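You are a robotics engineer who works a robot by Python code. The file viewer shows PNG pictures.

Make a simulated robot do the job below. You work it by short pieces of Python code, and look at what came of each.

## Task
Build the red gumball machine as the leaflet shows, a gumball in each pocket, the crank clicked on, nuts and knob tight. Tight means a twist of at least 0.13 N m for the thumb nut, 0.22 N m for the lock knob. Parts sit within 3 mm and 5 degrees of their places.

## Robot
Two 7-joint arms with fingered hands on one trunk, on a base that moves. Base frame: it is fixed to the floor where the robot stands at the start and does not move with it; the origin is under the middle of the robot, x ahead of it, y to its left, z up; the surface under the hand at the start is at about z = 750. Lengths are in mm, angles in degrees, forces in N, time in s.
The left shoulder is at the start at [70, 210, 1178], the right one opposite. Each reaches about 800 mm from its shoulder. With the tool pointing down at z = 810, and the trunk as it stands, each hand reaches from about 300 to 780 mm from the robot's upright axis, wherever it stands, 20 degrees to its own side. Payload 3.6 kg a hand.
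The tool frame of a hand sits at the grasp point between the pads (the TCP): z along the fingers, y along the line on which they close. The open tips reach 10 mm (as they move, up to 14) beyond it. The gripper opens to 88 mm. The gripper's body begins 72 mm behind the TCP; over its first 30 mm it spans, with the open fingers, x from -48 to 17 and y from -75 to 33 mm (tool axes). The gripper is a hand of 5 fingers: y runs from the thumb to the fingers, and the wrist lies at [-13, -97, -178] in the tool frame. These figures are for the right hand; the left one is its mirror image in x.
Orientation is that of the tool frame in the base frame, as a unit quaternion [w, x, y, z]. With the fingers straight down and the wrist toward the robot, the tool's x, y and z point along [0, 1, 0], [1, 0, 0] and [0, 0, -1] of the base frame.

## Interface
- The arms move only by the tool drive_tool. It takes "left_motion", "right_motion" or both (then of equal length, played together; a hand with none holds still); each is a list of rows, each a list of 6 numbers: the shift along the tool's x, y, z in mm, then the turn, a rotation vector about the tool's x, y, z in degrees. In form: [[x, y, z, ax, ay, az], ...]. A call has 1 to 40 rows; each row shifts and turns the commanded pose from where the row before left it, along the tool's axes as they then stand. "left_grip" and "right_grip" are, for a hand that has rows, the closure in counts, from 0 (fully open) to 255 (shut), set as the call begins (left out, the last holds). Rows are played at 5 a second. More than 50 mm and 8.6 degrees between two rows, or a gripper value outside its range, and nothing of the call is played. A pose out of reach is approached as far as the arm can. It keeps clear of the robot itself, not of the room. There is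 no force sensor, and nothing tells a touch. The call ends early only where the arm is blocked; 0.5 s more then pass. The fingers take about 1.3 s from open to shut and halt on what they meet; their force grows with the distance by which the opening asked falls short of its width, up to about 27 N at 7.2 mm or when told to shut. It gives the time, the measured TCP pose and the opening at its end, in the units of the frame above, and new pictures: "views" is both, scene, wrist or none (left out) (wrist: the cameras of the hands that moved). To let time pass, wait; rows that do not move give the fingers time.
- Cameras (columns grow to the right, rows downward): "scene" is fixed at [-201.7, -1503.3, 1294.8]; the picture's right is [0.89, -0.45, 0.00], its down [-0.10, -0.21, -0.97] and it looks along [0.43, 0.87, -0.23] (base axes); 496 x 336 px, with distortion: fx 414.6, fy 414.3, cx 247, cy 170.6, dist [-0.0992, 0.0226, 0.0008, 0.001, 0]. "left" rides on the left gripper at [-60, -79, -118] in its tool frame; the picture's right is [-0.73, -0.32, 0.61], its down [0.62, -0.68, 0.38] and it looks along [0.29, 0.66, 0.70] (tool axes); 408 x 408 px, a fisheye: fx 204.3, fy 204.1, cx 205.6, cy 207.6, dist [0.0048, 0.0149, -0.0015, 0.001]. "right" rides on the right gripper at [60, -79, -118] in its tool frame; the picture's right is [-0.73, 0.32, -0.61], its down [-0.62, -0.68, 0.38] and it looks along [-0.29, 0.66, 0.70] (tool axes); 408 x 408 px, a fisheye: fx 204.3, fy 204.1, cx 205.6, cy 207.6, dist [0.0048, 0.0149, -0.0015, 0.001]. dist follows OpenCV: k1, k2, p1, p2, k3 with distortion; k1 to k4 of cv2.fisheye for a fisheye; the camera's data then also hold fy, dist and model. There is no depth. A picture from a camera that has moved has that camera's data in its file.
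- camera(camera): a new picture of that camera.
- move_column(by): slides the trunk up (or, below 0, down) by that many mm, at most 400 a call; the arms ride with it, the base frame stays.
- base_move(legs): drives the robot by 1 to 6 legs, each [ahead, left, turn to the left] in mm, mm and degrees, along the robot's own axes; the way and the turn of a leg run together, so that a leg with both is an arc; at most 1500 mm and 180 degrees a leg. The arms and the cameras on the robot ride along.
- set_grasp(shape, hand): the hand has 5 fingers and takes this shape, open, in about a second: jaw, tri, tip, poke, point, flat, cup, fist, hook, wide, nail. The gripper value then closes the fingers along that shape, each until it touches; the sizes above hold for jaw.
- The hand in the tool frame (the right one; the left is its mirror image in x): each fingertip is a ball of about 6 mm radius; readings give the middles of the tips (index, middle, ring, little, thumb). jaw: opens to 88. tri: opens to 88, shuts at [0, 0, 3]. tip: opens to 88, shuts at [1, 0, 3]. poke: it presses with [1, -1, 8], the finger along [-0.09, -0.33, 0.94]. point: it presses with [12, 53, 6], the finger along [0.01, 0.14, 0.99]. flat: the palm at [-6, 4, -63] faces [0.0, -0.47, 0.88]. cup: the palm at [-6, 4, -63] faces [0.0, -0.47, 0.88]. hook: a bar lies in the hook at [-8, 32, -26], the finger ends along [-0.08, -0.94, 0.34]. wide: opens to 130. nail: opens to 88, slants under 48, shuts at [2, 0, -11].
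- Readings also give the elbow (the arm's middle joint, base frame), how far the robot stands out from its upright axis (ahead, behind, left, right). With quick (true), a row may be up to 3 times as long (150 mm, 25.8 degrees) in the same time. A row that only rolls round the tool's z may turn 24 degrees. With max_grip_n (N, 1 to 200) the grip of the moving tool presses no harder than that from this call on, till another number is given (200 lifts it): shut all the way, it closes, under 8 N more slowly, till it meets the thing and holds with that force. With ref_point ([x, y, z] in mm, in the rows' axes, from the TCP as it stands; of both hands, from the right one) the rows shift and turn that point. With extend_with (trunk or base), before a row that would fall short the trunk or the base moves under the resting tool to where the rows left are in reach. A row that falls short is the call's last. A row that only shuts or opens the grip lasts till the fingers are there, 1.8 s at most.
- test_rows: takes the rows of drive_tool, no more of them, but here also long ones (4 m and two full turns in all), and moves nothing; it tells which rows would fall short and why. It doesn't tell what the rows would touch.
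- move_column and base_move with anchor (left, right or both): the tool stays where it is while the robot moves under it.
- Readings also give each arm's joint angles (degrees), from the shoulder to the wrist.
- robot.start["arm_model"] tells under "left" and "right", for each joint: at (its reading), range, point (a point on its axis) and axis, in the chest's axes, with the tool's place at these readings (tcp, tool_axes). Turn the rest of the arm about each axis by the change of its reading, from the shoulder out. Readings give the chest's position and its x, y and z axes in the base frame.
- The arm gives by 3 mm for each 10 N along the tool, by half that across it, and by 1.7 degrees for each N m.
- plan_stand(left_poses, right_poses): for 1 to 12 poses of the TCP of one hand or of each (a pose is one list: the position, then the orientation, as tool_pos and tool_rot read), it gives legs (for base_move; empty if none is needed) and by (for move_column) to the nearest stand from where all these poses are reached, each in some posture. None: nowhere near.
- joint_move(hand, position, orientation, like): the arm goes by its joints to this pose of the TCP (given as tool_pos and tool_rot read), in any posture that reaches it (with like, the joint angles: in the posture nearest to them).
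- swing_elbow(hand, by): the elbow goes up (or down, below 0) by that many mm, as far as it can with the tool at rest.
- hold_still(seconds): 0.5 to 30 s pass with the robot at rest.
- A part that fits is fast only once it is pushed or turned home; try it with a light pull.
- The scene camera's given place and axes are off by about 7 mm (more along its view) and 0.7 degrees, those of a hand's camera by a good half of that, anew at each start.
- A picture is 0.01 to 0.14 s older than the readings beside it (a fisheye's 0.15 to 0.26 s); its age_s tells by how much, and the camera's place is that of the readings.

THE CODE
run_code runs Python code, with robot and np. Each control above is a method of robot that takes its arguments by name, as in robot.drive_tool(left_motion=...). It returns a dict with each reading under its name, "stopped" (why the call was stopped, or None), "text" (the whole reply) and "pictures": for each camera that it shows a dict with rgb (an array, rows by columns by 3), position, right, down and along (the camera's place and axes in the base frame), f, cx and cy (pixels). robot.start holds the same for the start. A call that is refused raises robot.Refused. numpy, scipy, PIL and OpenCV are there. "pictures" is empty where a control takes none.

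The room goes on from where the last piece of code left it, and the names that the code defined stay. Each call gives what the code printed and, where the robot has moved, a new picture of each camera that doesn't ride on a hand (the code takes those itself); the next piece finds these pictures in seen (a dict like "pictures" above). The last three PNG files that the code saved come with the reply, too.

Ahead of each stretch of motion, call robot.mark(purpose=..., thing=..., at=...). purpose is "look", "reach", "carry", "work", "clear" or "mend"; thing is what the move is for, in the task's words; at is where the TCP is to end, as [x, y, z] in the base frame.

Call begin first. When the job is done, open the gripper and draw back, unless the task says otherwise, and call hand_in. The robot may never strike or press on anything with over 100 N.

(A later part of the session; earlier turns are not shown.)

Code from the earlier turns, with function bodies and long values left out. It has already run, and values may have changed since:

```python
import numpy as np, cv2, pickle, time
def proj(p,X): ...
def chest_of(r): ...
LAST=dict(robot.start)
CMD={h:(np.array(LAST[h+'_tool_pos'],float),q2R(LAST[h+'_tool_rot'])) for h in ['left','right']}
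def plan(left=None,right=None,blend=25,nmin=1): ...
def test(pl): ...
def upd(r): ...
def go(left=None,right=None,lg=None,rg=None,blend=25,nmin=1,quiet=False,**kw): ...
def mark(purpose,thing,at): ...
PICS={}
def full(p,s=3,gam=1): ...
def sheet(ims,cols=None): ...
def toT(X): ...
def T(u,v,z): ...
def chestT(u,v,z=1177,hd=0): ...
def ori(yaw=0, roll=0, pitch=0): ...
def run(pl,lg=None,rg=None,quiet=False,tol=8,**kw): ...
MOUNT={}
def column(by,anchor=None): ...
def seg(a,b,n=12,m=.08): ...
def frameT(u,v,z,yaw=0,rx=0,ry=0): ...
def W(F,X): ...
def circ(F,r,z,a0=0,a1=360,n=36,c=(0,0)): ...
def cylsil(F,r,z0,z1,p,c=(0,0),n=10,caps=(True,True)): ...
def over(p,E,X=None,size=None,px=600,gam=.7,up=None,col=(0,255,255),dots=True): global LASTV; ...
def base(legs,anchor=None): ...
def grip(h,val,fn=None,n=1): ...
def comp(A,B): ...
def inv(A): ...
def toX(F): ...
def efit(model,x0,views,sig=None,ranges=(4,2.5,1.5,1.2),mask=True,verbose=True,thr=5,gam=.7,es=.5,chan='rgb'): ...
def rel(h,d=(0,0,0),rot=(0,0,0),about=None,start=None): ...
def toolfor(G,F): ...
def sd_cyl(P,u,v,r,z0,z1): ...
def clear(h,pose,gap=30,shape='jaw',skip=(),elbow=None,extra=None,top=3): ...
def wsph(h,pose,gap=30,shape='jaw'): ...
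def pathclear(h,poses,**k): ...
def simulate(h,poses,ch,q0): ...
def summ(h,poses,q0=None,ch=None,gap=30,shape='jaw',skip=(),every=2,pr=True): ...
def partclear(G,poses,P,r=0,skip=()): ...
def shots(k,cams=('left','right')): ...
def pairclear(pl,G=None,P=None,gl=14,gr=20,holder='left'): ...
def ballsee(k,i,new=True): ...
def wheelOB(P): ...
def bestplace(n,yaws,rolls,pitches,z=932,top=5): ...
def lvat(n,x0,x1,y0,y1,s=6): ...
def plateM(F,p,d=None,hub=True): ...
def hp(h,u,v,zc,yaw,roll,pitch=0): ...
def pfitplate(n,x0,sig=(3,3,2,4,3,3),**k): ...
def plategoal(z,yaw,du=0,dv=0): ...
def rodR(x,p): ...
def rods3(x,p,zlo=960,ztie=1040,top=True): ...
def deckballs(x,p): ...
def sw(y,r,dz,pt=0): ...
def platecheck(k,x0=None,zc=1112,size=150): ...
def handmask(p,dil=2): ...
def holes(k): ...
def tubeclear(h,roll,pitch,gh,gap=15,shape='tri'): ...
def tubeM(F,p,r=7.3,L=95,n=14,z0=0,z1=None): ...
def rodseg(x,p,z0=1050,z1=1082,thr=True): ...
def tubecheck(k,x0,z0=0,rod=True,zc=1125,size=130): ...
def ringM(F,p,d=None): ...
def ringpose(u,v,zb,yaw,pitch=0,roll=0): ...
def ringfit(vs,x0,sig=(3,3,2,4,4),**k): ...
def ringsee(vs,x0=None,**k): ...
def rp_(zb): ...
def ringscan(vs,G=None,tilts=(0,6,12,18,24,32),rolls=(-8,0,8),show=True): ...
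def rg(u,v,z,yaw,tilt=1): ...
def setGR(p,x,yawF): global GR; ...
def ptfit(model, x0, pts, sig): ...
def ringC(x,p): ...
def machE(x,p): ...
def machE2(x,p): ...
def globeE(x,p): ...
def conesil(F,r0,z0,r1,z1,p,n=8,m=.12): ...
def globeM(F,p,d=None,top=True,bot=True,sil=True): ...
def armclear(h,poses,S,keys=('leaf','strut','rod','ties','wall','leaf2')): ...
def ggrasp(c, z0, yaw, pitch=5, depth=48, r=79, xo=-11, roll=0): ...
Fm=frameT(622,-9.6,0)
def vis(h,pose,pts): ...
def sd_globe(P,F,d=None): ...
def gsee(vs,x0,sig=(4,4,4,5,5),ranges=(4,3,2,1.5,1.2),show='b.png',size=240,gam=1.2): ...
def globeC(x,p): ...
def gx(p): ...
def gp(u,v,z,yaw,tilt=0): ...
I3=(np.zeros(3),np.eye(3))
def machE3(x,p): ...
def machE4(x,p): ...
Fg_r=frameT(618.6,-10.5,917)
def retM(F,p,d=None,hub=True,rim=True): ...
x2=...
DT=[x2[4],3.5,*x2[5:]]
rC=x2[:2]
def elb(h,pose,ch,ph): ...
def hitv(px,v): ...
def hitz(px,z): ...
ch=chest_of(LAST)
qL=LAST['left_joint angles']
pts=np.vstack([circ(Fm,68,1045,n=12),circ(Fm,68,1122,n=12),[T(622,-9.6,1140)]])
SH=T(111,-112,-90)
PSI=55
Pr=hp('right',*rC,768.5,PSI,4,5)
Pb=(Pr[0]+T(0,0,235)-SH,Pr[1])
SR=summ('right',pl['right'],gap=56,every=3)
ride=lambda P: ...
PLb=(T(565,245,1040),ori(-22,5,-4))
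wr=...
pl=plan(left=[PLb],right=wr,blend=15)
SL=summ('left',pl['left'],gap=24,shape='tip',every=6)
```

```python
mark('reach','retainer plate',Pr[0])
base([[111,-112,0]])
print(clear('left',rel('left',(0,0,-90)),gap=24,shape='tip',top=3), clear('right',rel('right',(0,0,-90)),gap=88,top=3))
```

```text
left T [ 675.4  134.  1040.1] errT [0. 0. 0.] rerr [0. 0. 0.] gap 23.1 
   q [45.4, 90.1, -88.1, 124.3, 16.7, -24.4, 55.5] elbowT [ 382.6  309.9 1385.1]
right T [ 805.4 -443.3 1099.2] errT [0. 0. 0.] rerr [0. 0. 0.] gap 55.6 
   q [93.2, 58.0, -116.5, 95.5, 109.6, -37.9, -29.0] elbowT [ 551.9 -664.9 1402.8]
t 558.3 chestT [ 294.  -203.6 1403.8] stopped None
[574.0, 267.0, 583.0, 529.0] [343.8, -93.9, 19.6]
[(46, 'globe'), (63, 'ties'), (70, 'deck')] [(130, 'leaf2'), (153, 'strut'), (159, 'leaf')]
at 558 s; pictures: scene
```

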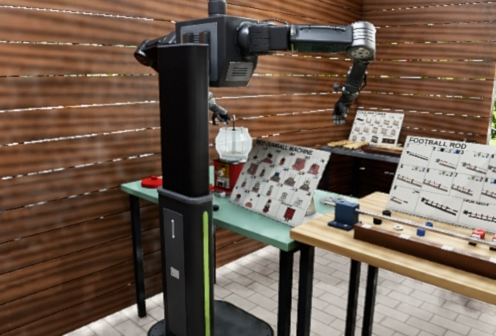

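```python
column(-90)
upd(robot.set_grasp(shape='tri',hand='right'))
shots(171)
xr=efit(lambda x,p:retM(frameT(x[0],x[1],x[2],x[3]),p),list(x2[:4]),['R171'],sig=(3,3,3,3),ranges=(3,2,1.5,1.2))
sheet([full(PICS['L171'],2),full(PICS['R171'],2)],2).save('a.png')
pl=plan(right=[(Pr[0]+T(0,0,40),Pr[1],30),Pr+(10,)]); S=summ('right',pl['right'],gap=45,shape='tri',every=3); print(armclear('right',pl['right'],S)); print(test(pl)[:30])
```

```text
left T [677.1 134.2 949.2] errT [0. 0. 0.] rerr [0. 0. 0.] gap 23.1 
   q [45.7, 90.2, -88.2, 124.5, 17.1, -24.5, 55.3] elbowT [ 380.8  313.3 1294.9]
right T [ 807.2 -443.  1009.3] errT [0. 0. 0.] rerr [0. 0. 0.] gap 55.6 
   q [93.7, 57.9, -116.9, 95.5, 110.0, -37.8, -29.1] elbowT [ 548.6 -660.3 1310.7]
t 560.1 chestT [ 295.1 -205.6 1314.2] stopped None
x [ 806.6 -442.1  756.6   -1.6] 
 sd [0.2 0.1 0.7 0.4] 
 {'R171': (170, 0.17)}
right
[[  91.2   56.5 -117.    93.4  110.4  -36.1  -30.5    0.   555.3 -658.4 1304.5]
 [  78.5   51.  -115.5   83.4  114.3  -28.5  -39.9    0.   570.8 -638.6 1258.8]
 [  63.2   43.3 -107.8   67.3  122.3  -26.3  -55.5    0.   575.9 -607.2 1196.5]
 [  56.6   39.  -102.9   58.1  126.   -27.6  -63.5    0.   574.2 -587.9 1167.6]
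 [  54.    36.9 -100.6   53.6  127.6  -28.5  -67.2    0.2  573.2 -577.9 1155.3]]
[((9, 11), 'table'), ((61, 8), 'strut'), ((93, 11), 'wood'), ((102, 4), 'leaf'), ((115, 2), 'leaf2')]
[((39, 11), 'leaf'), ((58, 6), 'leaf2'), ((67, 11), 'strut'), ((427, 4), 'ties')]
12 rows: every row is in reach
right fingertips at the last pose, as now bent (base frame): [[914.0, -100.0, 765.0], [928.0, -103.0, 763.0], [931.0, -157.0, 815.0], [940.0, -160.0, 821.0], [894.0, -198.0, 774.0]]
every row is in reach
right fi
at 561 s; pictures: scene, a.png
```

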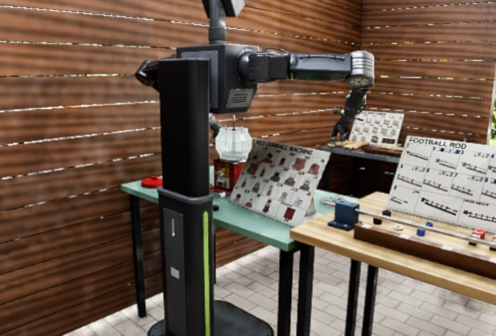

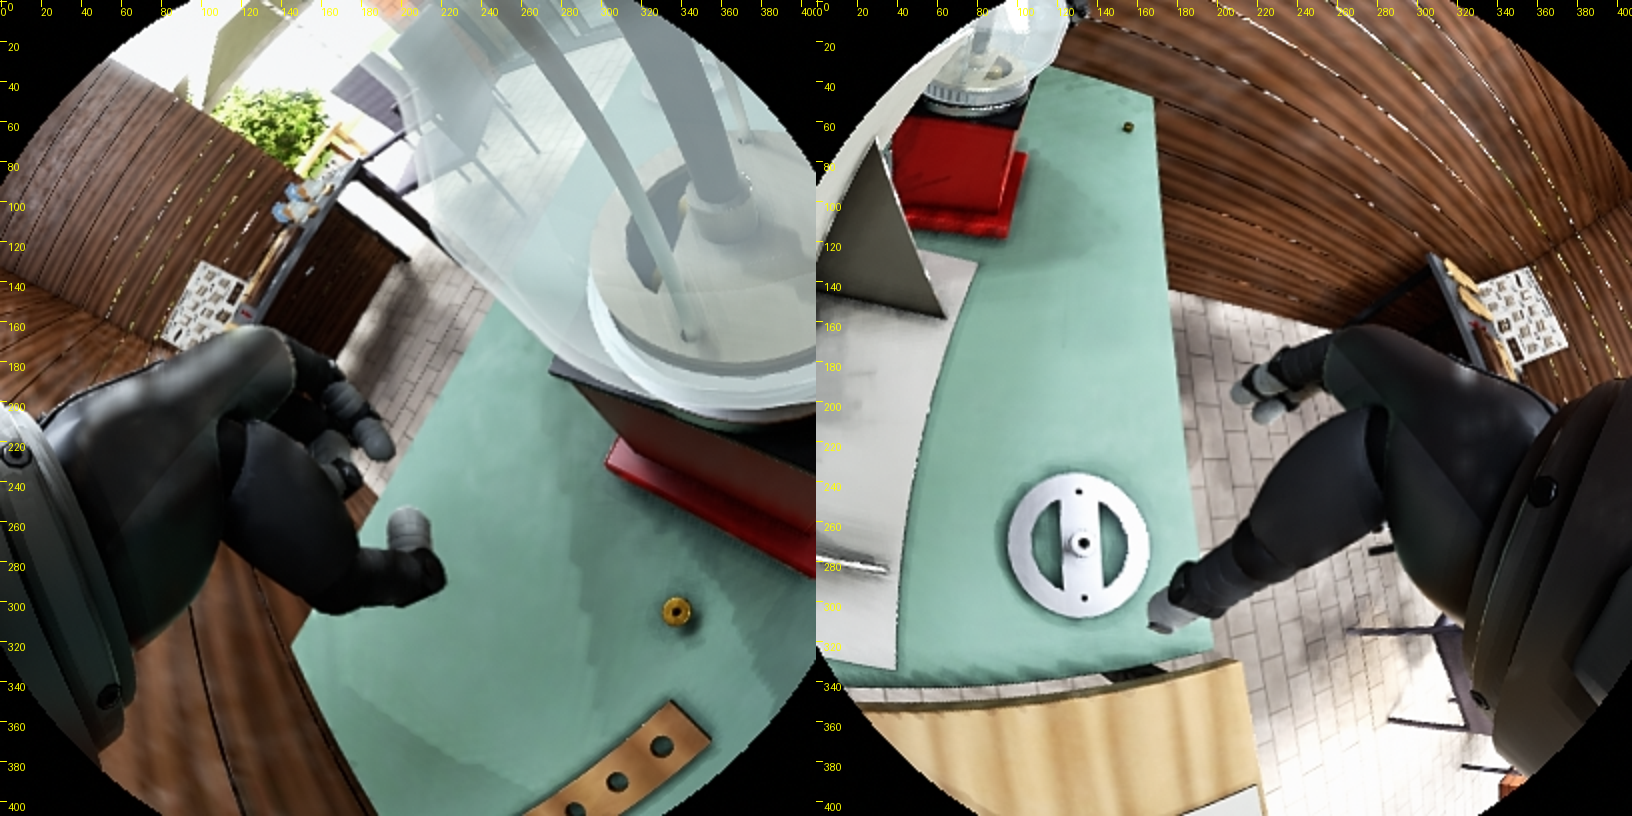

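```python
rC=np.array([806.4,-442.6]); Pr=hp('right',*rC,768.5,PSI,4,4)
go(right=[(Pr[0]+T(0,0,70),Pr[1],32),(Pr[0]+T(0,0,24),Pr[1],16)],rg=132,max_grip_n=13)
shots(172,('right',))
p=PICS['R172']; p['mask']=handmask(p)
xr=efit(lambda x,p:retM(frameT(x[0],x[1],x[2],x[3]),p),list(xr),['R172'],sig=(3,3,3,3),ranges=(4,3,2,1.5,1.2))
xr2=efit(lambda x,p:retM(frameT(x[0],x[1],x[2],x[3]),p,[x[4],3.5,x[5],x[6],x[7],x[8],x[9]]),list(xr)+[DT[0]]+DT[2:],['R172'],sig=(3,3,2,3,1,1,1,1,2,.5),ranges=(2,1.5,1.2))
over('R172',retM(frameT(*xr),p),px=900,size=170,gam=2).save('b.png'); print(LAST['right_fingertips'],toT(p['toolb'][0]),toT(p['tool'][0]))
```

```text
right T [ 808.  -441.7  796. ] errT [1.3 0.9 0.5] rerr [-0.1  0.1 -0. ] gap 42.3 
   q [57.2, 41.0, -102.0, 61.4, 124.3, -27.3, -61.9] elbowT [ 570.1 -595.2 1173.7]
t 564.7 chestT [ 295.4 -205.3 1314.2] stopped None
x [ 806.  -442.7  757.7   -1.9] 
 sd [0.1 0.1 0.2 0.2] 
 {'R172': (122, 0.22)}
x [ 805.5 -443.   758.9   -1.9   67.    46.2   18.5   11.6   17.1    2.8] 
 sd [0.3 0.1 0.5 0.2 0.2 0.2 0.2 0.1 0.4 0.1] 
 {'R172': (122, 0.17)}
[[7.8, 27.1, 2.7], [-6.6, 27.2, 3.0], [-20.5, -6.4, -46.7], [-30.4, -7.0, -51.7], [-0.2, -27.7, 3.2]] [ 807.9 -441.1  795.6] [ 808.1 -441.6  796.1]
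at 565 s; pictures: scene, b.png
```

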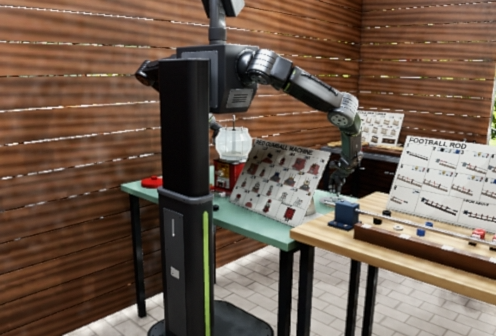

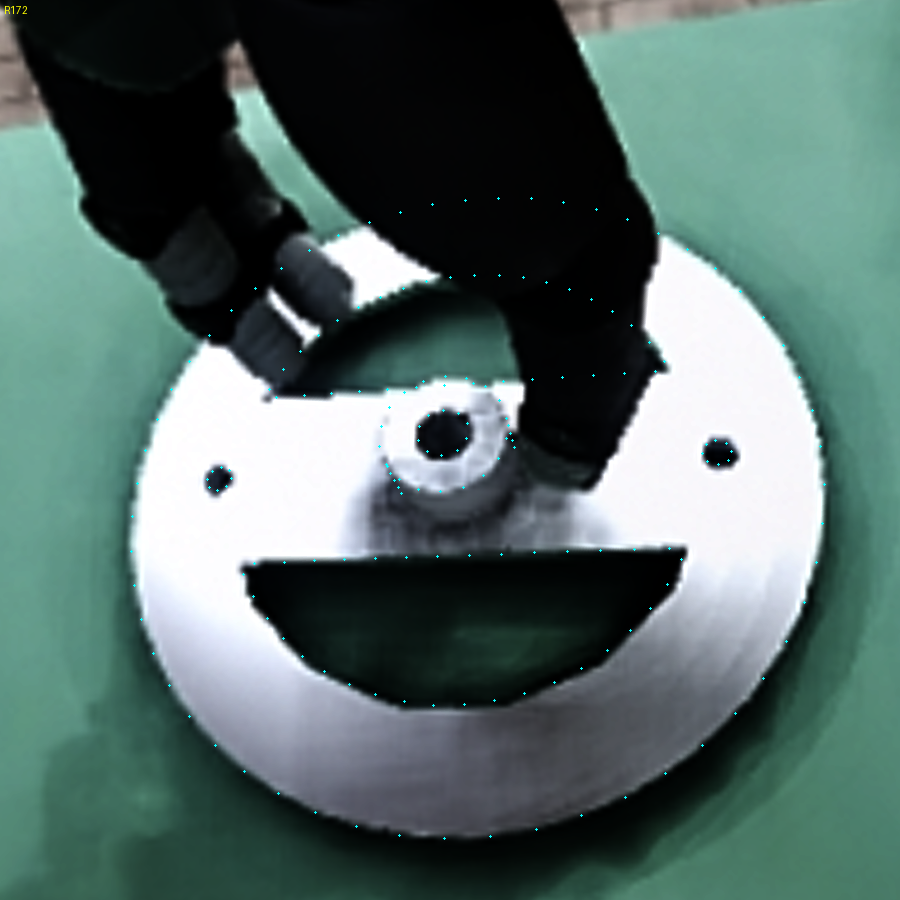

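```python
out=[]
for k in range(95,152):
    for h,o in (('L','R'),('R','L')):
        a,b=PICS.get(h+str(k)),PICS.get(o+str(k))
        if a is None or b is None: continue
        X=W(a['toolb'],[0,0,-35.]); c=a['toolb'][1].T@(b['position']-X); d=np.linalg.norm(c); uv=proj(b,X[None])[0]
        tp=np.array(a['tips'])
        if d<260 and 10<uv.min() and uv.max()<398 and np.hypot(*(uv-206))<230 and tp[2,2]<-30: out.append((h+str(k),round(d),(c/d).round(2),round(tp[0,1]-tp[4,1]),tp[1,2]))
for o in out: print(o)
```

```text
('L95', 199, array([-1. ,  0.2,  0.1]), 37, np.float64(3.8))
('R95', 207, array([ 1. ,  0.1, -0. ]), 41, np.float64(-40.6))
('L99', 215, array([-0.7,  0.7, -0.1]), 28, np.float64(2.9))
('R99', 227, array([0.9, 0.2, 0.4]), 39, np.float64(-40.6))
('L100', 221, array([-0.7,  0.7, -0.1]), 44, np.float64(2.6))
('R100', 230, array([0.9, 0.1, 0.4]), 39, np.float64(-40.6))
('L103', 236, array([-0.8,  0.4, -0.3]), 28, np.float64(3.4))
('R103', 198, array([0.9, 0.3, 0.2]), 39, np.float64(-40.6))
('L104', 243, array([-0.8,  0.4, -0.3]), 41, np.float64(3.7))
('L118', 199, array([-0.7, -0.6,  0.5]), 28, np.float64(2.7))
('R118', 200, array([ 0.5,  0.4, -0.8]), 39, np.float64(-40.6))
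('L119', 197, array([-0.7, -0.6,  0.4]), 28, np.float64(2.7))
('R119', 192, array([ 0.5,  0.4, -0.7]), 39, np.float64(-40.6))
('L120', 194, array([-0.7, -0.6,  0.4]), 28, np.float64(3.4))
('R120', 184, array([ 0.6,  0.4, -0.7]), 39, np.float64(-40.6))
('L121', 185, array([-0.6, -0.8,  0.2]), 28, np.float64(3.4))
('R121', 146, array([ 0.6,  0.3, -0.7]), 39, np.float64(-40.6))
('L122', 190, array([-0.4,  0.9,  0.3]), 57, np.float64(3.2))
('R122', 236, array([ 0.7,  0.7, -0.1]), 39, np.float64(-40.6))
('L123', 189, array([-0.4,  0.9,  0.3]), 34, np.float64(5.3))
('R123', 234, array([ 0.7,  0.7, -0.1]), 39, np.float64(-40.6))
('L124', 192, array([-0.6,  0.7,  0.4]), 29, np.float64(5.0))
('R124', 235, array([ 0.7,  0.7, -0.2]), 39, np.float64(-40.6))
('L125', 192, array([-0.6,  0.7,  0.4]), 29, np.float64(5.0))
('R125', 235, array([ 0.8,  0.6, -0.2]), 39, np.float64(-40.6))
('L126', 192, array([-0.6,  0.7,  0.4]), 28, np.float64(5.0))
('R126', 235, array([ 0.8,  0.6, -0.2]), 39, np.float64(-40.6))
('L127', 192, array([-0.6,  0.7,  0.4]), 28, np.float64(5.2))
('R127', 236, array([ 0.7,  0.6, -0.2]), 39, np.float64(-40.6))
('L128', 193, array([-0.6,  0.7,  0.4]), 27, np.float64(5.1))
('R128', 237, array([ 0.8,  0.6, -0.2]), 39, np.float64(-40.6))
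('L129', 194, array([-0.6,  0.7,  0.4]), 51, np.float64(3.9))
('R129', 238, array([ 0.8,  0.6, -0.2]), 39, np.float64(-40.6))
('L139', 202, array([-0.5,  0.8,  0. ]), 22, np.float64(2.5))
('L140', 181, array([ 0.2,  1. , -0.1]), 23, np.float64(2.5))
('L141', 183, array([ 0.2,  1. , -0.1]), 42, np.float64(3.8))
at 565 s; pictures: none, as the robot has not moved
```

```python
ims=[]
for a_,b_ in (('L95','R95'),('L103','R103'),('L99','R99'),('L128','R128')):
    a,b=PICS[a_],PICS[b_]; Ft=a['toolb']
    E=[W(Ft,seg((0,y,3),(0,y,-52.5),20,0)) for y in (-4,4)]+[W(Ft,np.array(a['tips'])),W(Ft,seg((0,-20,-63),(0,20,-63),9,0))]
    ims.append(over(b_,E,X=W(Ft,[0,0,-30.]),size=130,px=800,gam=.45,up=-Ft[1][:,2]))
sheet(ims,2).save('a.png')
```

```text
at 565 s; pictures: a.png
```

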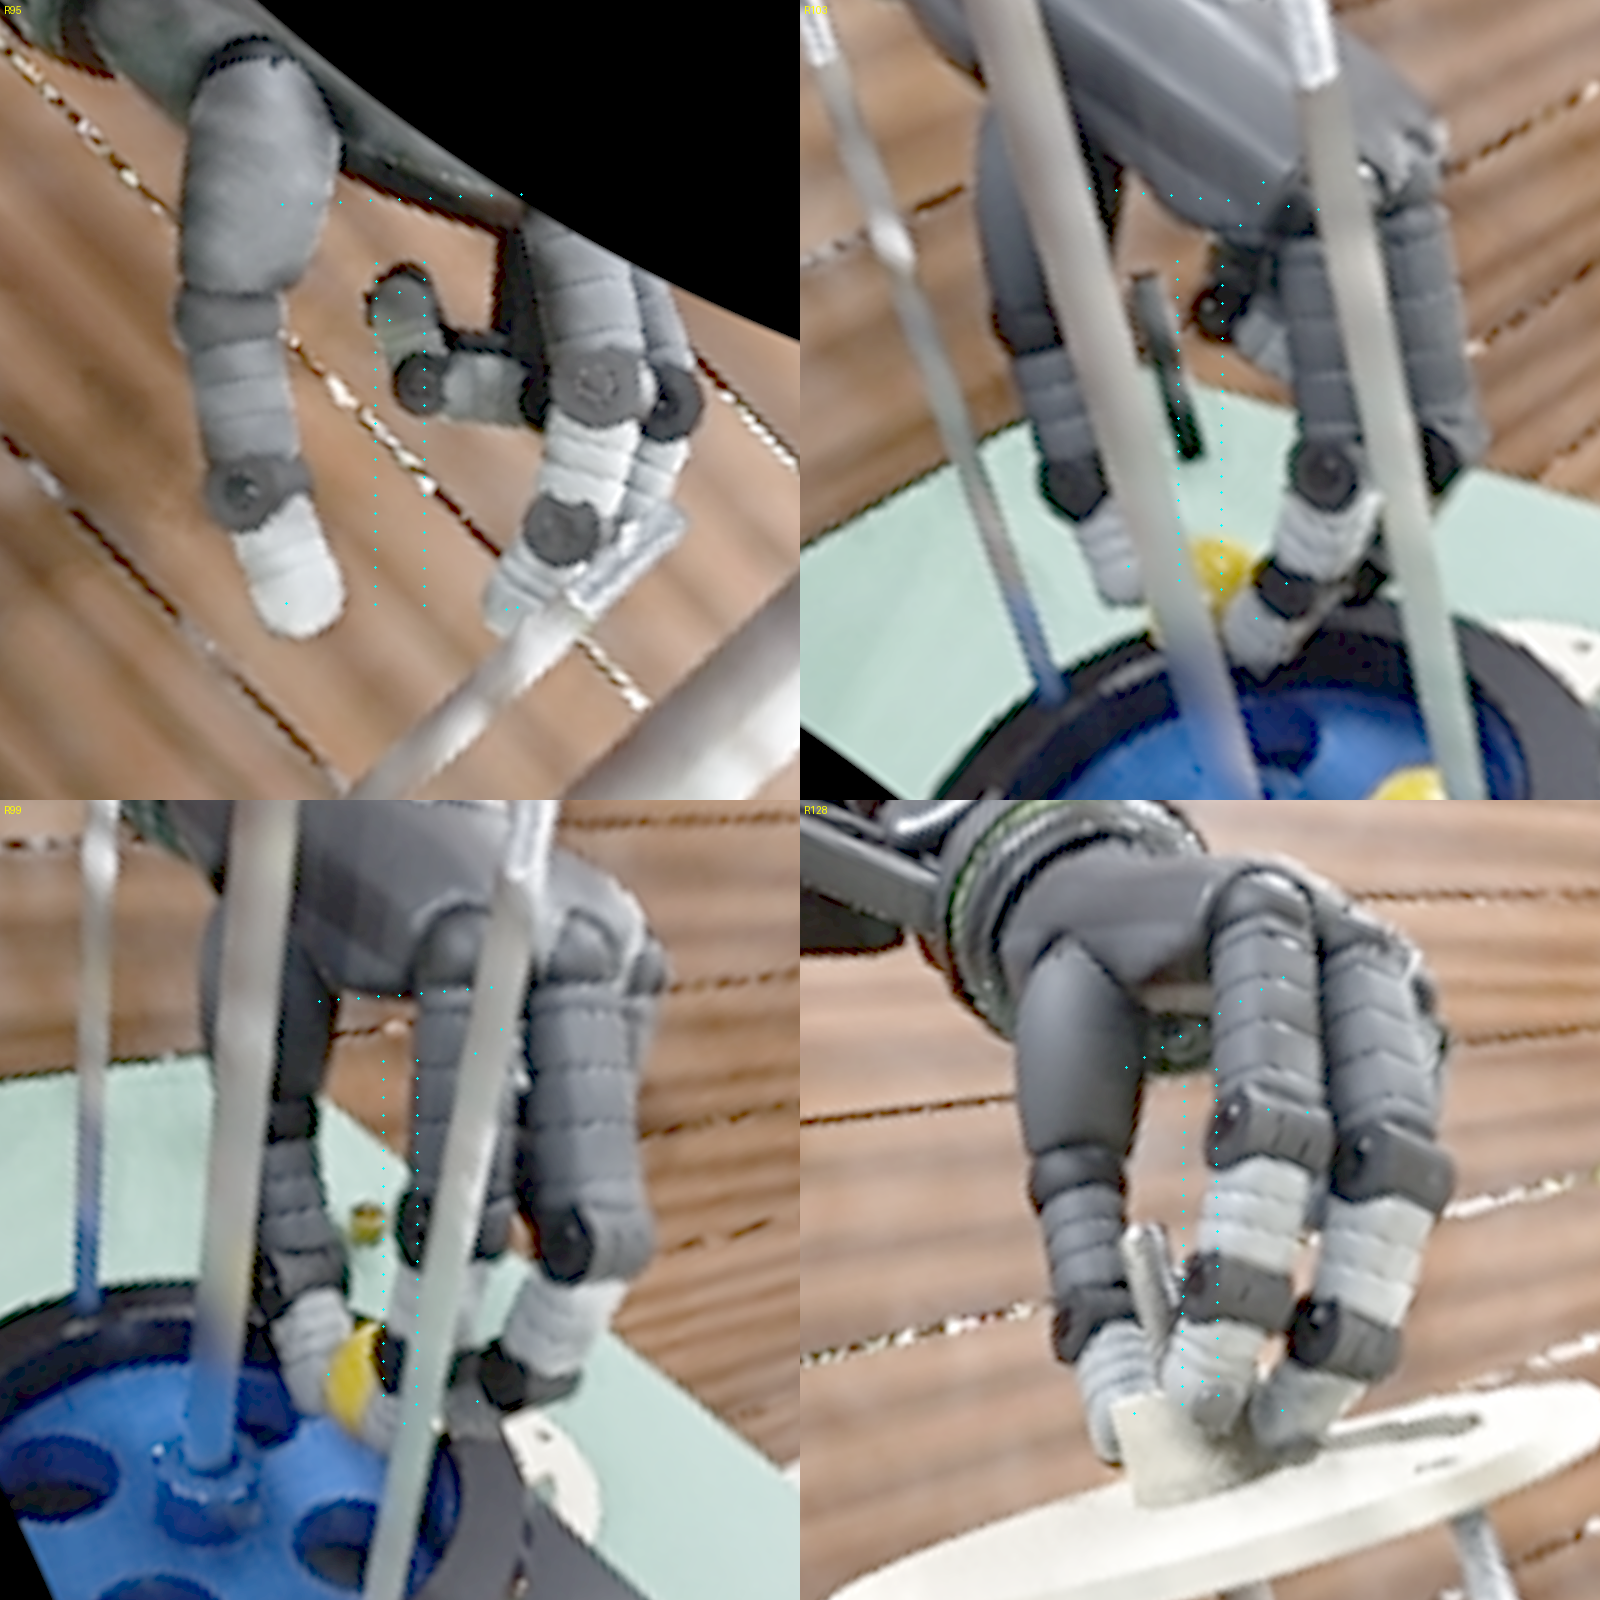

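```python
dO=CMD['right'][0]-p['toolb'][0]; print(toT(dO))
P=hp('right',805.8,-442.9,769.0,PSI,0,0); P=(P[0]+dO*.8,P[1])
pl=plan(right=[P+(7,)]); S=summ('right',pl['right'],gap=42,shape='tri',every=3); print(armclear('right',pl['right'],S))
run(pl); grip('right',255,13)
shots(173,('right',))
p=PICS['R173']; p['mask']=handmask(p)
def rfit(vs,x0,sig=(2,2,2,4,3,3),ranges=(3,2,1.5,1.2),**k): return efit(lambda x,p:retM(frameT(*x),p),x0,vs,sig=sig,ranges=ranges,**k)
DT=[67.2,3.5,46.1,18.5,11.7,17.2,2.8]
x=rfit(['R173'],[806,-442.7,758.3,-1.9,0,0]); Fr=frameT(*x); GT=comp(inv(p['toolb']),Fr); print(GT[0],toT(p['toolb'][0]))
over('R173',retM(Fr,p),px=900,size=170,gam=2).save('b.png')
```

```text
[-1.3 -1.4 -0.1]
right
[[  56.    40.8 -101.    60.7  124.8  -26.6  -63.6    0.2  568.8 -595.5 1169.1]
 [  50.6   40.6  -95.7   58.9  127.   -23.6  -71.8    0.   556.8 -594.  1151.9]
 [  49.6   40.5  -94.6   58.6  127.4  -23.1  -73.3    0.1  554.6 -593.6 1148.8]]
[((12, 4), 'table'), ((45, 4), 'strut'), ((88, 4), 'wood'), ((108, 4), 'leaf2'), ((118, 4), 'leaf')]
[((24, 4), 'leaf'), ((51, 4), 'strut'), ((56, 1), 'leaf2'), ((427, 3), 'ties')]
right T [ 806.4 -442.8  771.5] errT [ 1.7  1.2 -0.4] rerr [-0.  -0.3 -0. ] gap 42.3 
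   q [49.1, 40.9, -93.9, 59.3, 126.5, -22.8, -73.0] elbowT [ 552.5 -592.7 1146.6]
t 566.7 chestT [ 295.3 -205.3 1314.2] stopped None
right gap 16.1 [[7.2, 13.7, 3.6], [-8.1, 12.5, 2.9], [-20.1, -7.0, -51.1], [-30.0, -7.0, -57.0], [0.2, -14.8, 2.2]] T [ 805.  -444.6  771.2] t 568.8 None
x [ 804.3 -445.1  758.4   -2.1    0.1    0.1] 
 sd [0.1 0.1 0.2 0.3 0.2 0.3] 
 {'R173': (105, 0.15)}
[ 0.6 -1.7 12.4] [ 805.7 -444.1  770.7]
at 569 s; pictures: scene, b.png
```

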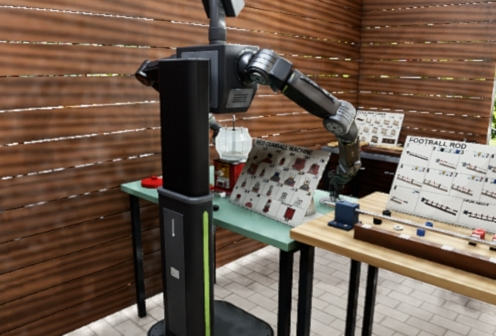

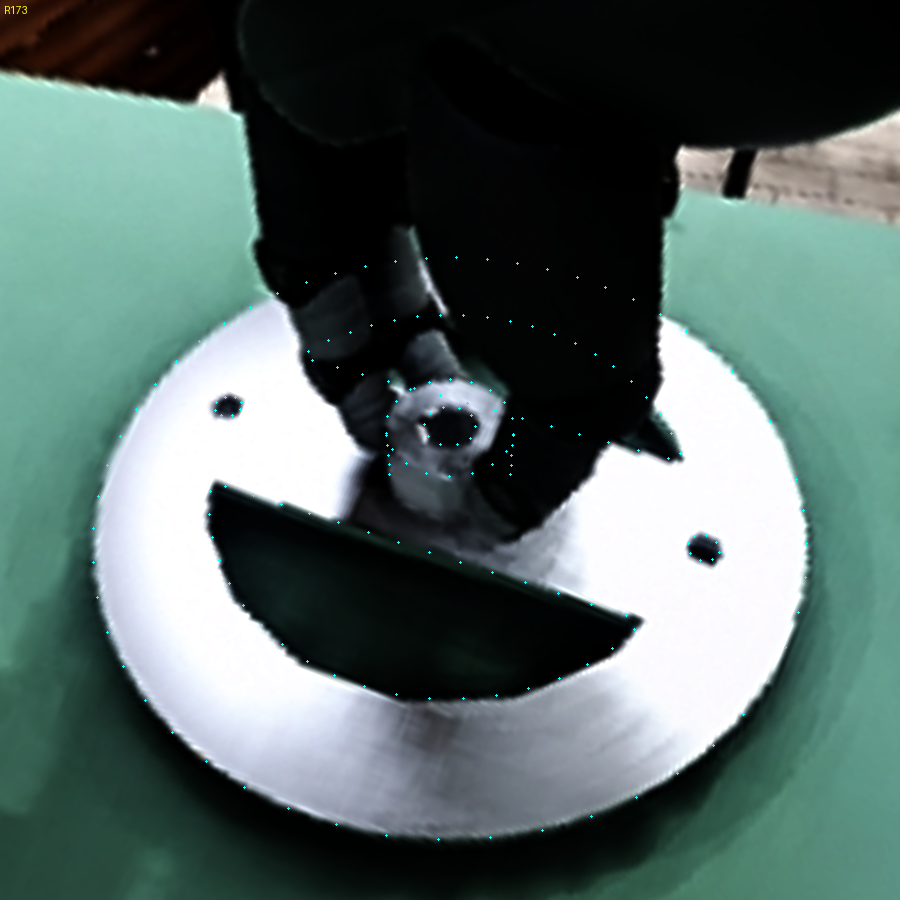

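```python
mark('carry','retainer plate',T(622,-9.6,1055))
go(right=[rel('right',(0,0,30))+(8,)])
shots(174,('right',))
def rsee(vs,**k):
    for n in vs:
        if 'mask' not in PICS[n]: PICS[n]['mask']=handmask(PICS[n])
    p=PICS[[n for n in vs if n[0]=='R'][0]]; x0=toX(comp(p['toolb'],GT)); print('pred',np.round(x0,1))
    x=rfit(vs,x0,**k); return x,frameT(*x)
x,Fr=rsee(['R174']); print(comp(inv(PICS['R174']['toolb']),Fr)[0])
over('R174',retM(Fr,PICS['R174']),px=700,size=170,gam=1.5).save('b.png')
```

```text
right T [ 805.8 -443.7  802.1] errT [1.  0.3 0.2] rerr [-0.2 -0.  -0.1] gap 16.0 
   q [55.6, 44.8, -100.9, 67.2, 124.8, -20.5, -65.8] elbowT [ 556.  -613.7 1177.7]
t 570.7 chestT [ 296.7 -205.9 1315.3] stopped None
pred [ 804.  -444.1  789.3   -2.1    0.     0.1]
x [ 803.9 -444.1  789.1   -2.3   -0.5    0.5] 
 sd [0.1 0.1 0.2 0.3 0.2 0.3] 
 {'R174': (108, 0.19)}
[ 0.6 -1.7 12.5]
at 571 s; pictures: scene, b.png
```

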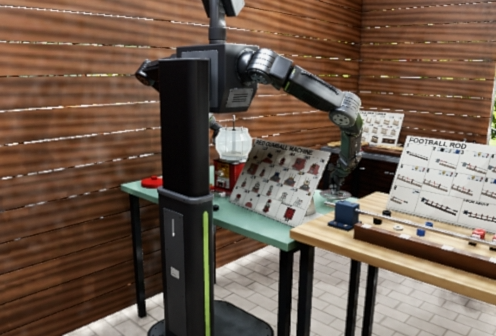

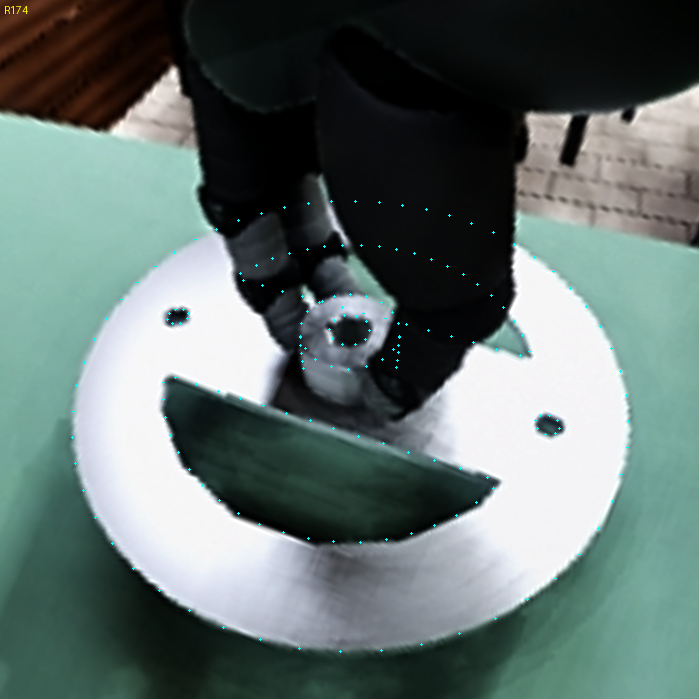

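```python
pl=plan(right=[(T(800,-425,1045),ori(60,0,0),24)]); S=summ('right',pl['right'],gap=16,shape='tri',every=4); print(armclear('right',pl['right'],S))
run(pl); column(88); base([[-111,112,0]])
shots(175)
x,Fr=rsee(['R175']); print(comp(inv(PICS['R175']['toolb']),Fr)[0])
sheet([full(PICS['L175'],2),full(PICS['R175'],2)],2).save('a.png')
```

```text
right
[[  58.6   46.2 -103.6   70.5  123.1  -20.1  -62.3    0.   560.4 -618.8 1187.6]
 [  76.8   53.3 -115.6   87.5  113.8  -21.1  -44.8    0.   561.6 -647.4 1255.9]
 [  91.1   58.4 -118.7   98.3  109.   -28.8  -34.8    0.   548.3 -665.1 1304.4]
 [  98.2   60.7 -117.6  102.6  109.2  -35.4  -31.5    0.2  538.2 -672.2 1326.2]]
[((46, 0), 'strut'), ((56, 0), 'table'), ((86, 3), 'leaf'), ((109, 0), 'leaf2'), ((120, 0), 'wood')]
[((46, 0), 'leaf2'), ((55, 0), 'leaf'), ((76, 0), 'strut'), ((422, 5), 'ties')]
right T [ 800.3 -425.4 1043.5] errT [ 0.3 -0.4 -1.5] rerr [ 0.1 -0.   0.2] gap 16.0 
   q [97.5, 61.1, -116.7, 102.5, 109.1, -35.6, -32.0] elbowT [ 536.3 -676.1 1322.9]
t 574.7 chestT [ 296.6 -206.  1315.3] stopped None
left T [ 676.9  133.1 1035.3] errT [0. 0. 0.] rerr [0. 0. 0.] gap 23.1 
   q [45.4, 89.9, -88.3, 124.1, 16.3, -24.3, 55.9] elbowT [ 384.9  309.3 1381.3]
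right T [ 799.8 -425.8 1130.6] errT [0. 0. 0.] rerr [0. 0. 0.] gap 15.9 
   q [98.0, 61.0, -117.5, 102.6, 109.4, -35.2, -32.1] elbowT [ 533.6 -669.9 1413.4]
t 576.3 chestT [ 296.  -206.6 1403.5] stopped None
left T [ 569.   244.8 1036.3] errT [0. 0. 0.] rerr [0. 0. 0.] gap 23.1 
   q [45.5, 90.0, -88.2, 124.2, 16.7, -24.3, 55.6] elbowT [ 270.4  424.4 1384.6]
right T [ 690.6 -313.4 1130.3] errT [0. 0. 0.] rerr [0. 0. 0.] gap 15.9 
   q [98.1, 61.0, -117.4, 102.7, 109.4, -35.4, -32.1] elbowT [ 424.9 -559.7 1416.8]
t 578.5 chestT [ 186.3  -95.5 1403.2] stopped None
[563.0, 267.0, 581.0, 540.0] [202.8, -30.9, 19.7]
pred [ 688.9 -316.2 1119.5    3.1    0.1    0. ]
x [ 688.4 -316.2 1119.5    3.8   -0.1    0.8] 
 sd [0.1 0.1 0.2 0.2 0.2 0.3] 
 {'R175': (128, 0.25)}
[ 1.  -1.9 12.4]
at 579 s; pictures: scene, a.png
```

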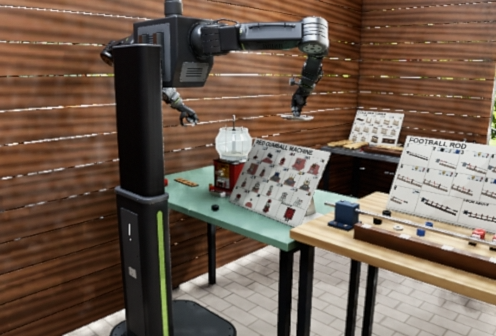

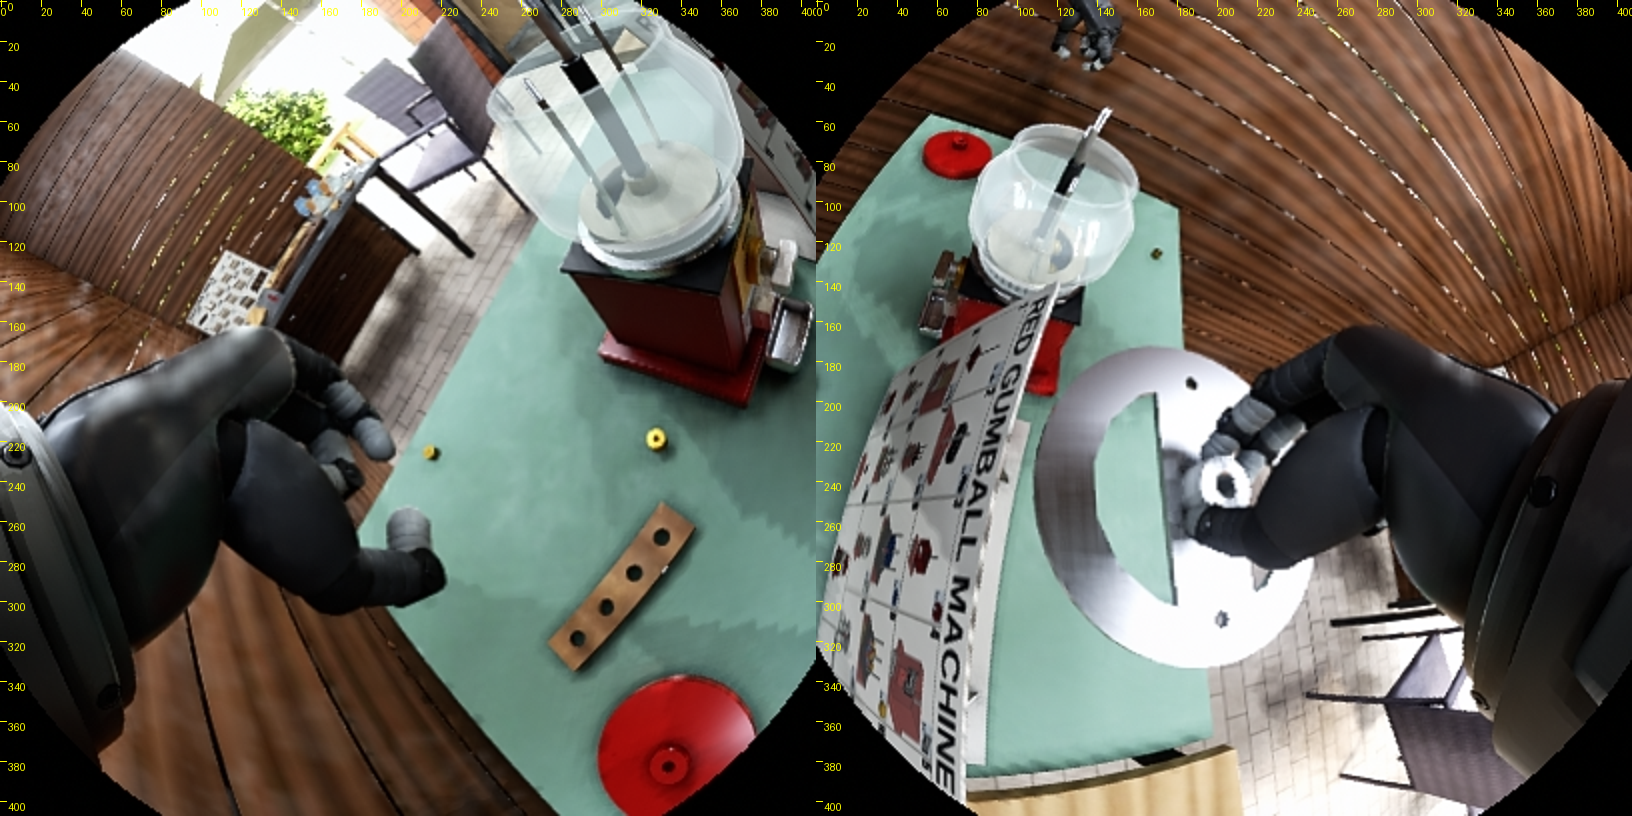

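```python
GT=comp(inv(PICS['R175']['toolb']),Fr)
ch=chest_of(LAST); qL=LAST['left_joint angles']
pts=np.vstack([circ(Fm,68,1045,n=12),circ(Fm,68,1122,n=12),[T(622,-9.6,1142)]])
for cam,e in [((480,150,1135),(-38,10,-16)),((480,140,1135),(-36,10,-18)),((485,140,1130),(-38,12,-18))]:
    R=ori(*e); PV=(T(*cam)-R@MOUNT['left'][0],R); Sp=wsph('left',PV,24,'tip'); cl=float((sd_cyl(Sp[:,:3],622,-9.6,70,900,1300)-Sp[:,3]).min())
    print(toT(PV[0]).round(),vis('left',PV,pts),round(cl),simulate('left',[PV,PV],ch,qL)[-1].round())
Pt=toolfor(GT,frameT(622,-9.6,1124,3.0))
pl=plan(left=[PV],right=[(T(660,-160,1142),Pt[1],24),Pt+(16,)],blend=40); print(len(pl['right']))
SR=summ('right',pl['right'],gap=16,shape='tri',every=4); print(min(pairclear(pl)))
PRT=np.vstack([circ(I3,r_,z_,n=48) for r_,z_ in ((67,0),(59,-6.5),(50,0),(30,0),(15,0))]); print(partclear(GT,pl['right'],PRT,0))
run(pl)
shots(176)
x,Fr=rsee(['R176'])
sheet([over(n,retM(Fr,PICS[n])+rodseg([622,-9.6],PICS[n]),X=T(622,-9.6,1100),px=930,size=180,gam=1) for n in ('L176','R176')]).save('b.png')
```

```text
[ 611.  143. 1055.] 1.0 54 [  47.   79.  -87.  124.    1.  -21.   57.    0.  319.  408. 1344.]
[ 613.  135. 1059.] 1.0 47 [  46.   78.  -87.  125.   -6.  -24.   64.    0.  321.  407. 1340.]
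[ 620.  132. 1057.] 1.0 44 [  46.   77.  -87.  124.   -5.  -23.   61.    0.  326.  404. 1336.]
18
right
[[  98.5   58.8 -118.3  103.4  107.3  -33.9  -28.2    0.   434.5 -556.8 1415.4]
 [ 103.2   47.5 -123.3  111.    87.7  -27.7    3.     0.   476.5 -517.4 1438.3]
 [ 101.8   36.6 -120.4  113.1   70.4  -30.    28.5    0.   512.5 -470.1 1441.3]
 [  98.4   27.7 -116.   111.9   62.4  -34.8   40.9    0.   536.3 -426.8 1431.1]
 [  95.6   18.  -112.6  108.3   58.6  -39.3   48.6    0.   553.3 -376.5 1420.7]
 [  95.3   16.7 -112.3  107.7   58.3  -39.8   49.4    0.1  554.8 -369.8 1419.5]]
[((21, 15), 'rod'), ((65, 14), 'ties'), ((85, 16), 'spacer'), ((86, 13), 'globe'), ((120, 9), 'leaf')]
(85, 999)
[((12, 13), 'rod'), ((54, 17), 'ties'), ((74, 16), 'globe'), ((76, 13), 'spacer')]
left T [ 619.3  131.8 1057.1] errT [-0.4 -0.4  0.6] rerr [-0.1  0.2  0.3] gap 23.1 
   q [43.9, 77.0, -83.7, 125.9, -3.3, -24.7, 58.5] elbowT [ 322.6  409.5 1331.2]
right T [ 623.8  -10.2 1136.5] errT [ 0.1 -1.7  0.1] rerr [ 0.1  0.1 -0.2] gap 15.9 
   q [95.2, 18.1, -111.2, 109.3, 58.1, -40.9, 49.3] elbowT [ 553.7 -377.  1414.5]
t 584.0 chestT [ 186.8  -93.  1399.7] stopped None
pred [ 623.1  -10.6 1124.1    2.7    0.1    0.1]
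x [ 623.1  -10.5 1123.8    2.4   -0.4   -0.2] 
 sd [0.1 0.1 0.2 0.2 0.2 0.3] 
 {'R176': (111, 0.3)}
at 584 s; pictures: scene, b.png
```

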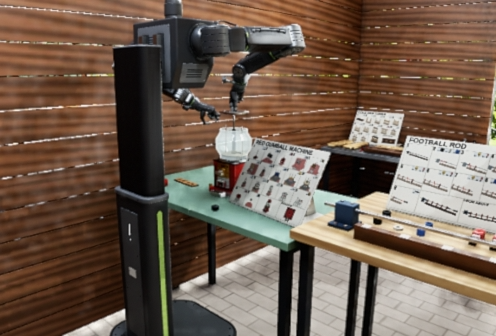

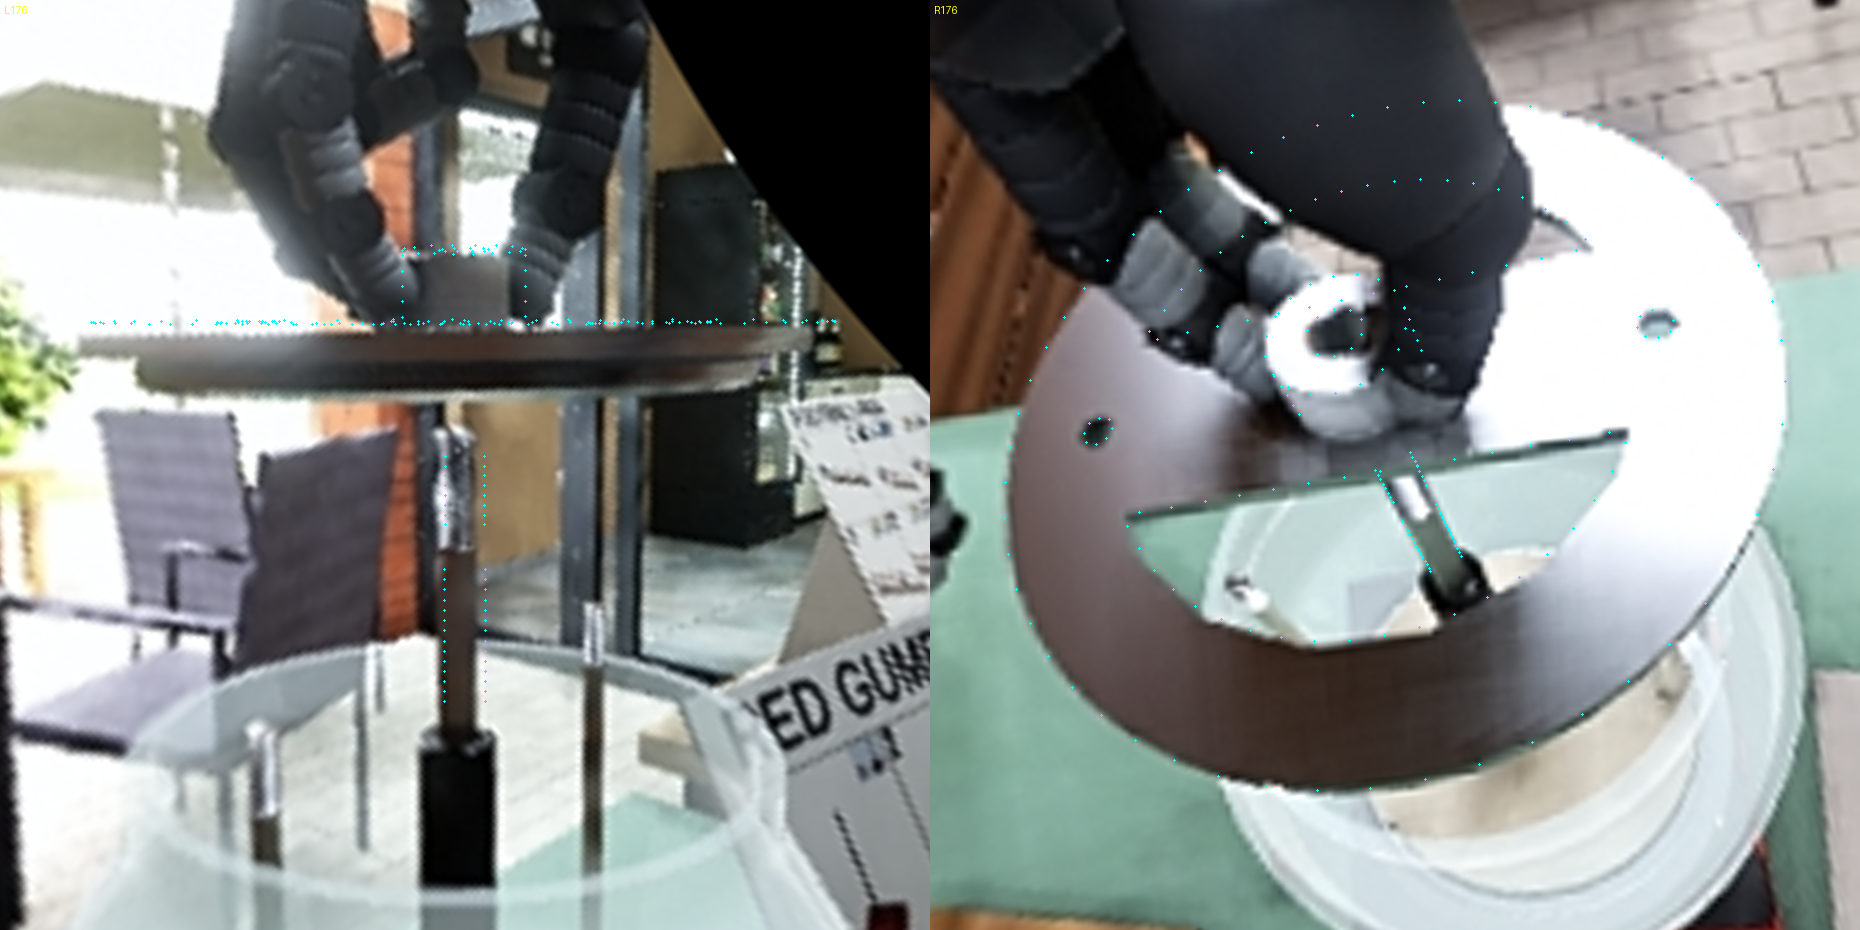

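```python
go(right=[rel('right',(-2,.5,-10))+(4,)])
shots(177)
x,Fr=rsee(['R177'])
def rodR(x,p): return cylsil(frameT(x[0],x[1],0),4,1050,1082,p,n=14,caps=(False,False))
xr_=efit(rodR,[622,-9.6],['R177'],sig=(1.5,1.5),ranges=(2,1.5,1.2)); xl_=efit(rodR,[623,-8.5],['L177'],sig=(1.5,1.5),ranges=(2,1.5,1.2))
sheet([over('L177',[],X=T(622,-9.6,1100),px=1100,size=150,gam=1.2),over('R177',retM(Fr,PICS['R177'])+rodR(xr_,PICS['R177']),X=T(622,-9.6,1100),px=780,size=120,gam=1)]).save('b.png')
```

```text
right T [ 622.4   -8.8 1126.8] errT [ 0.7 -0.7  0.4] rerr [ 0.   0.  -0.2] gap 15.8 
   q [93.9, 17.8, -111.4, 109.0, 56.3, -41.0, 50.1] elbowT [ 551.1 -369.  1408.4]
t 585.6 chestT [ 186.8  -93.  1399.7] stopped None
pred [ 620.9   -9.3 1114.4    2.8    0.     0. ]
x [ 620.9   -9.2 1114.     2.4   -0.5   -0. ] 
 sd [0.1 0.1 0.2 0.2 0.2 0.3] 
 {'R177': (107, 0.24)}
x [622.4  -9.4] 
 sd [1.3 0.5] 
 {'R177': (27, 0.12)}
x [623.4  -8.5] 
 sd [1.  1.1] 
 {'L177': (28, 0.18)}
at 586 s; pictures: scene
```

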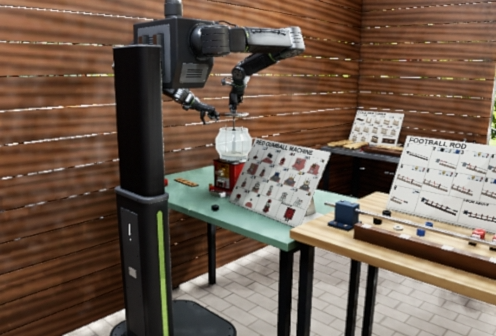

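```python
sheet([over('L177',[],X=T(622,-9.6,1100),px=930,size=150,gam=1.2),over('R177',retM(Fr,PICS['R177'])+rodR(xr_,PICS['R177']),X=T(622,-9.6,1100),px=930,size=120,gam=1)]).save('c.png')
```

```text
at 586 s; pictures: c.png
```

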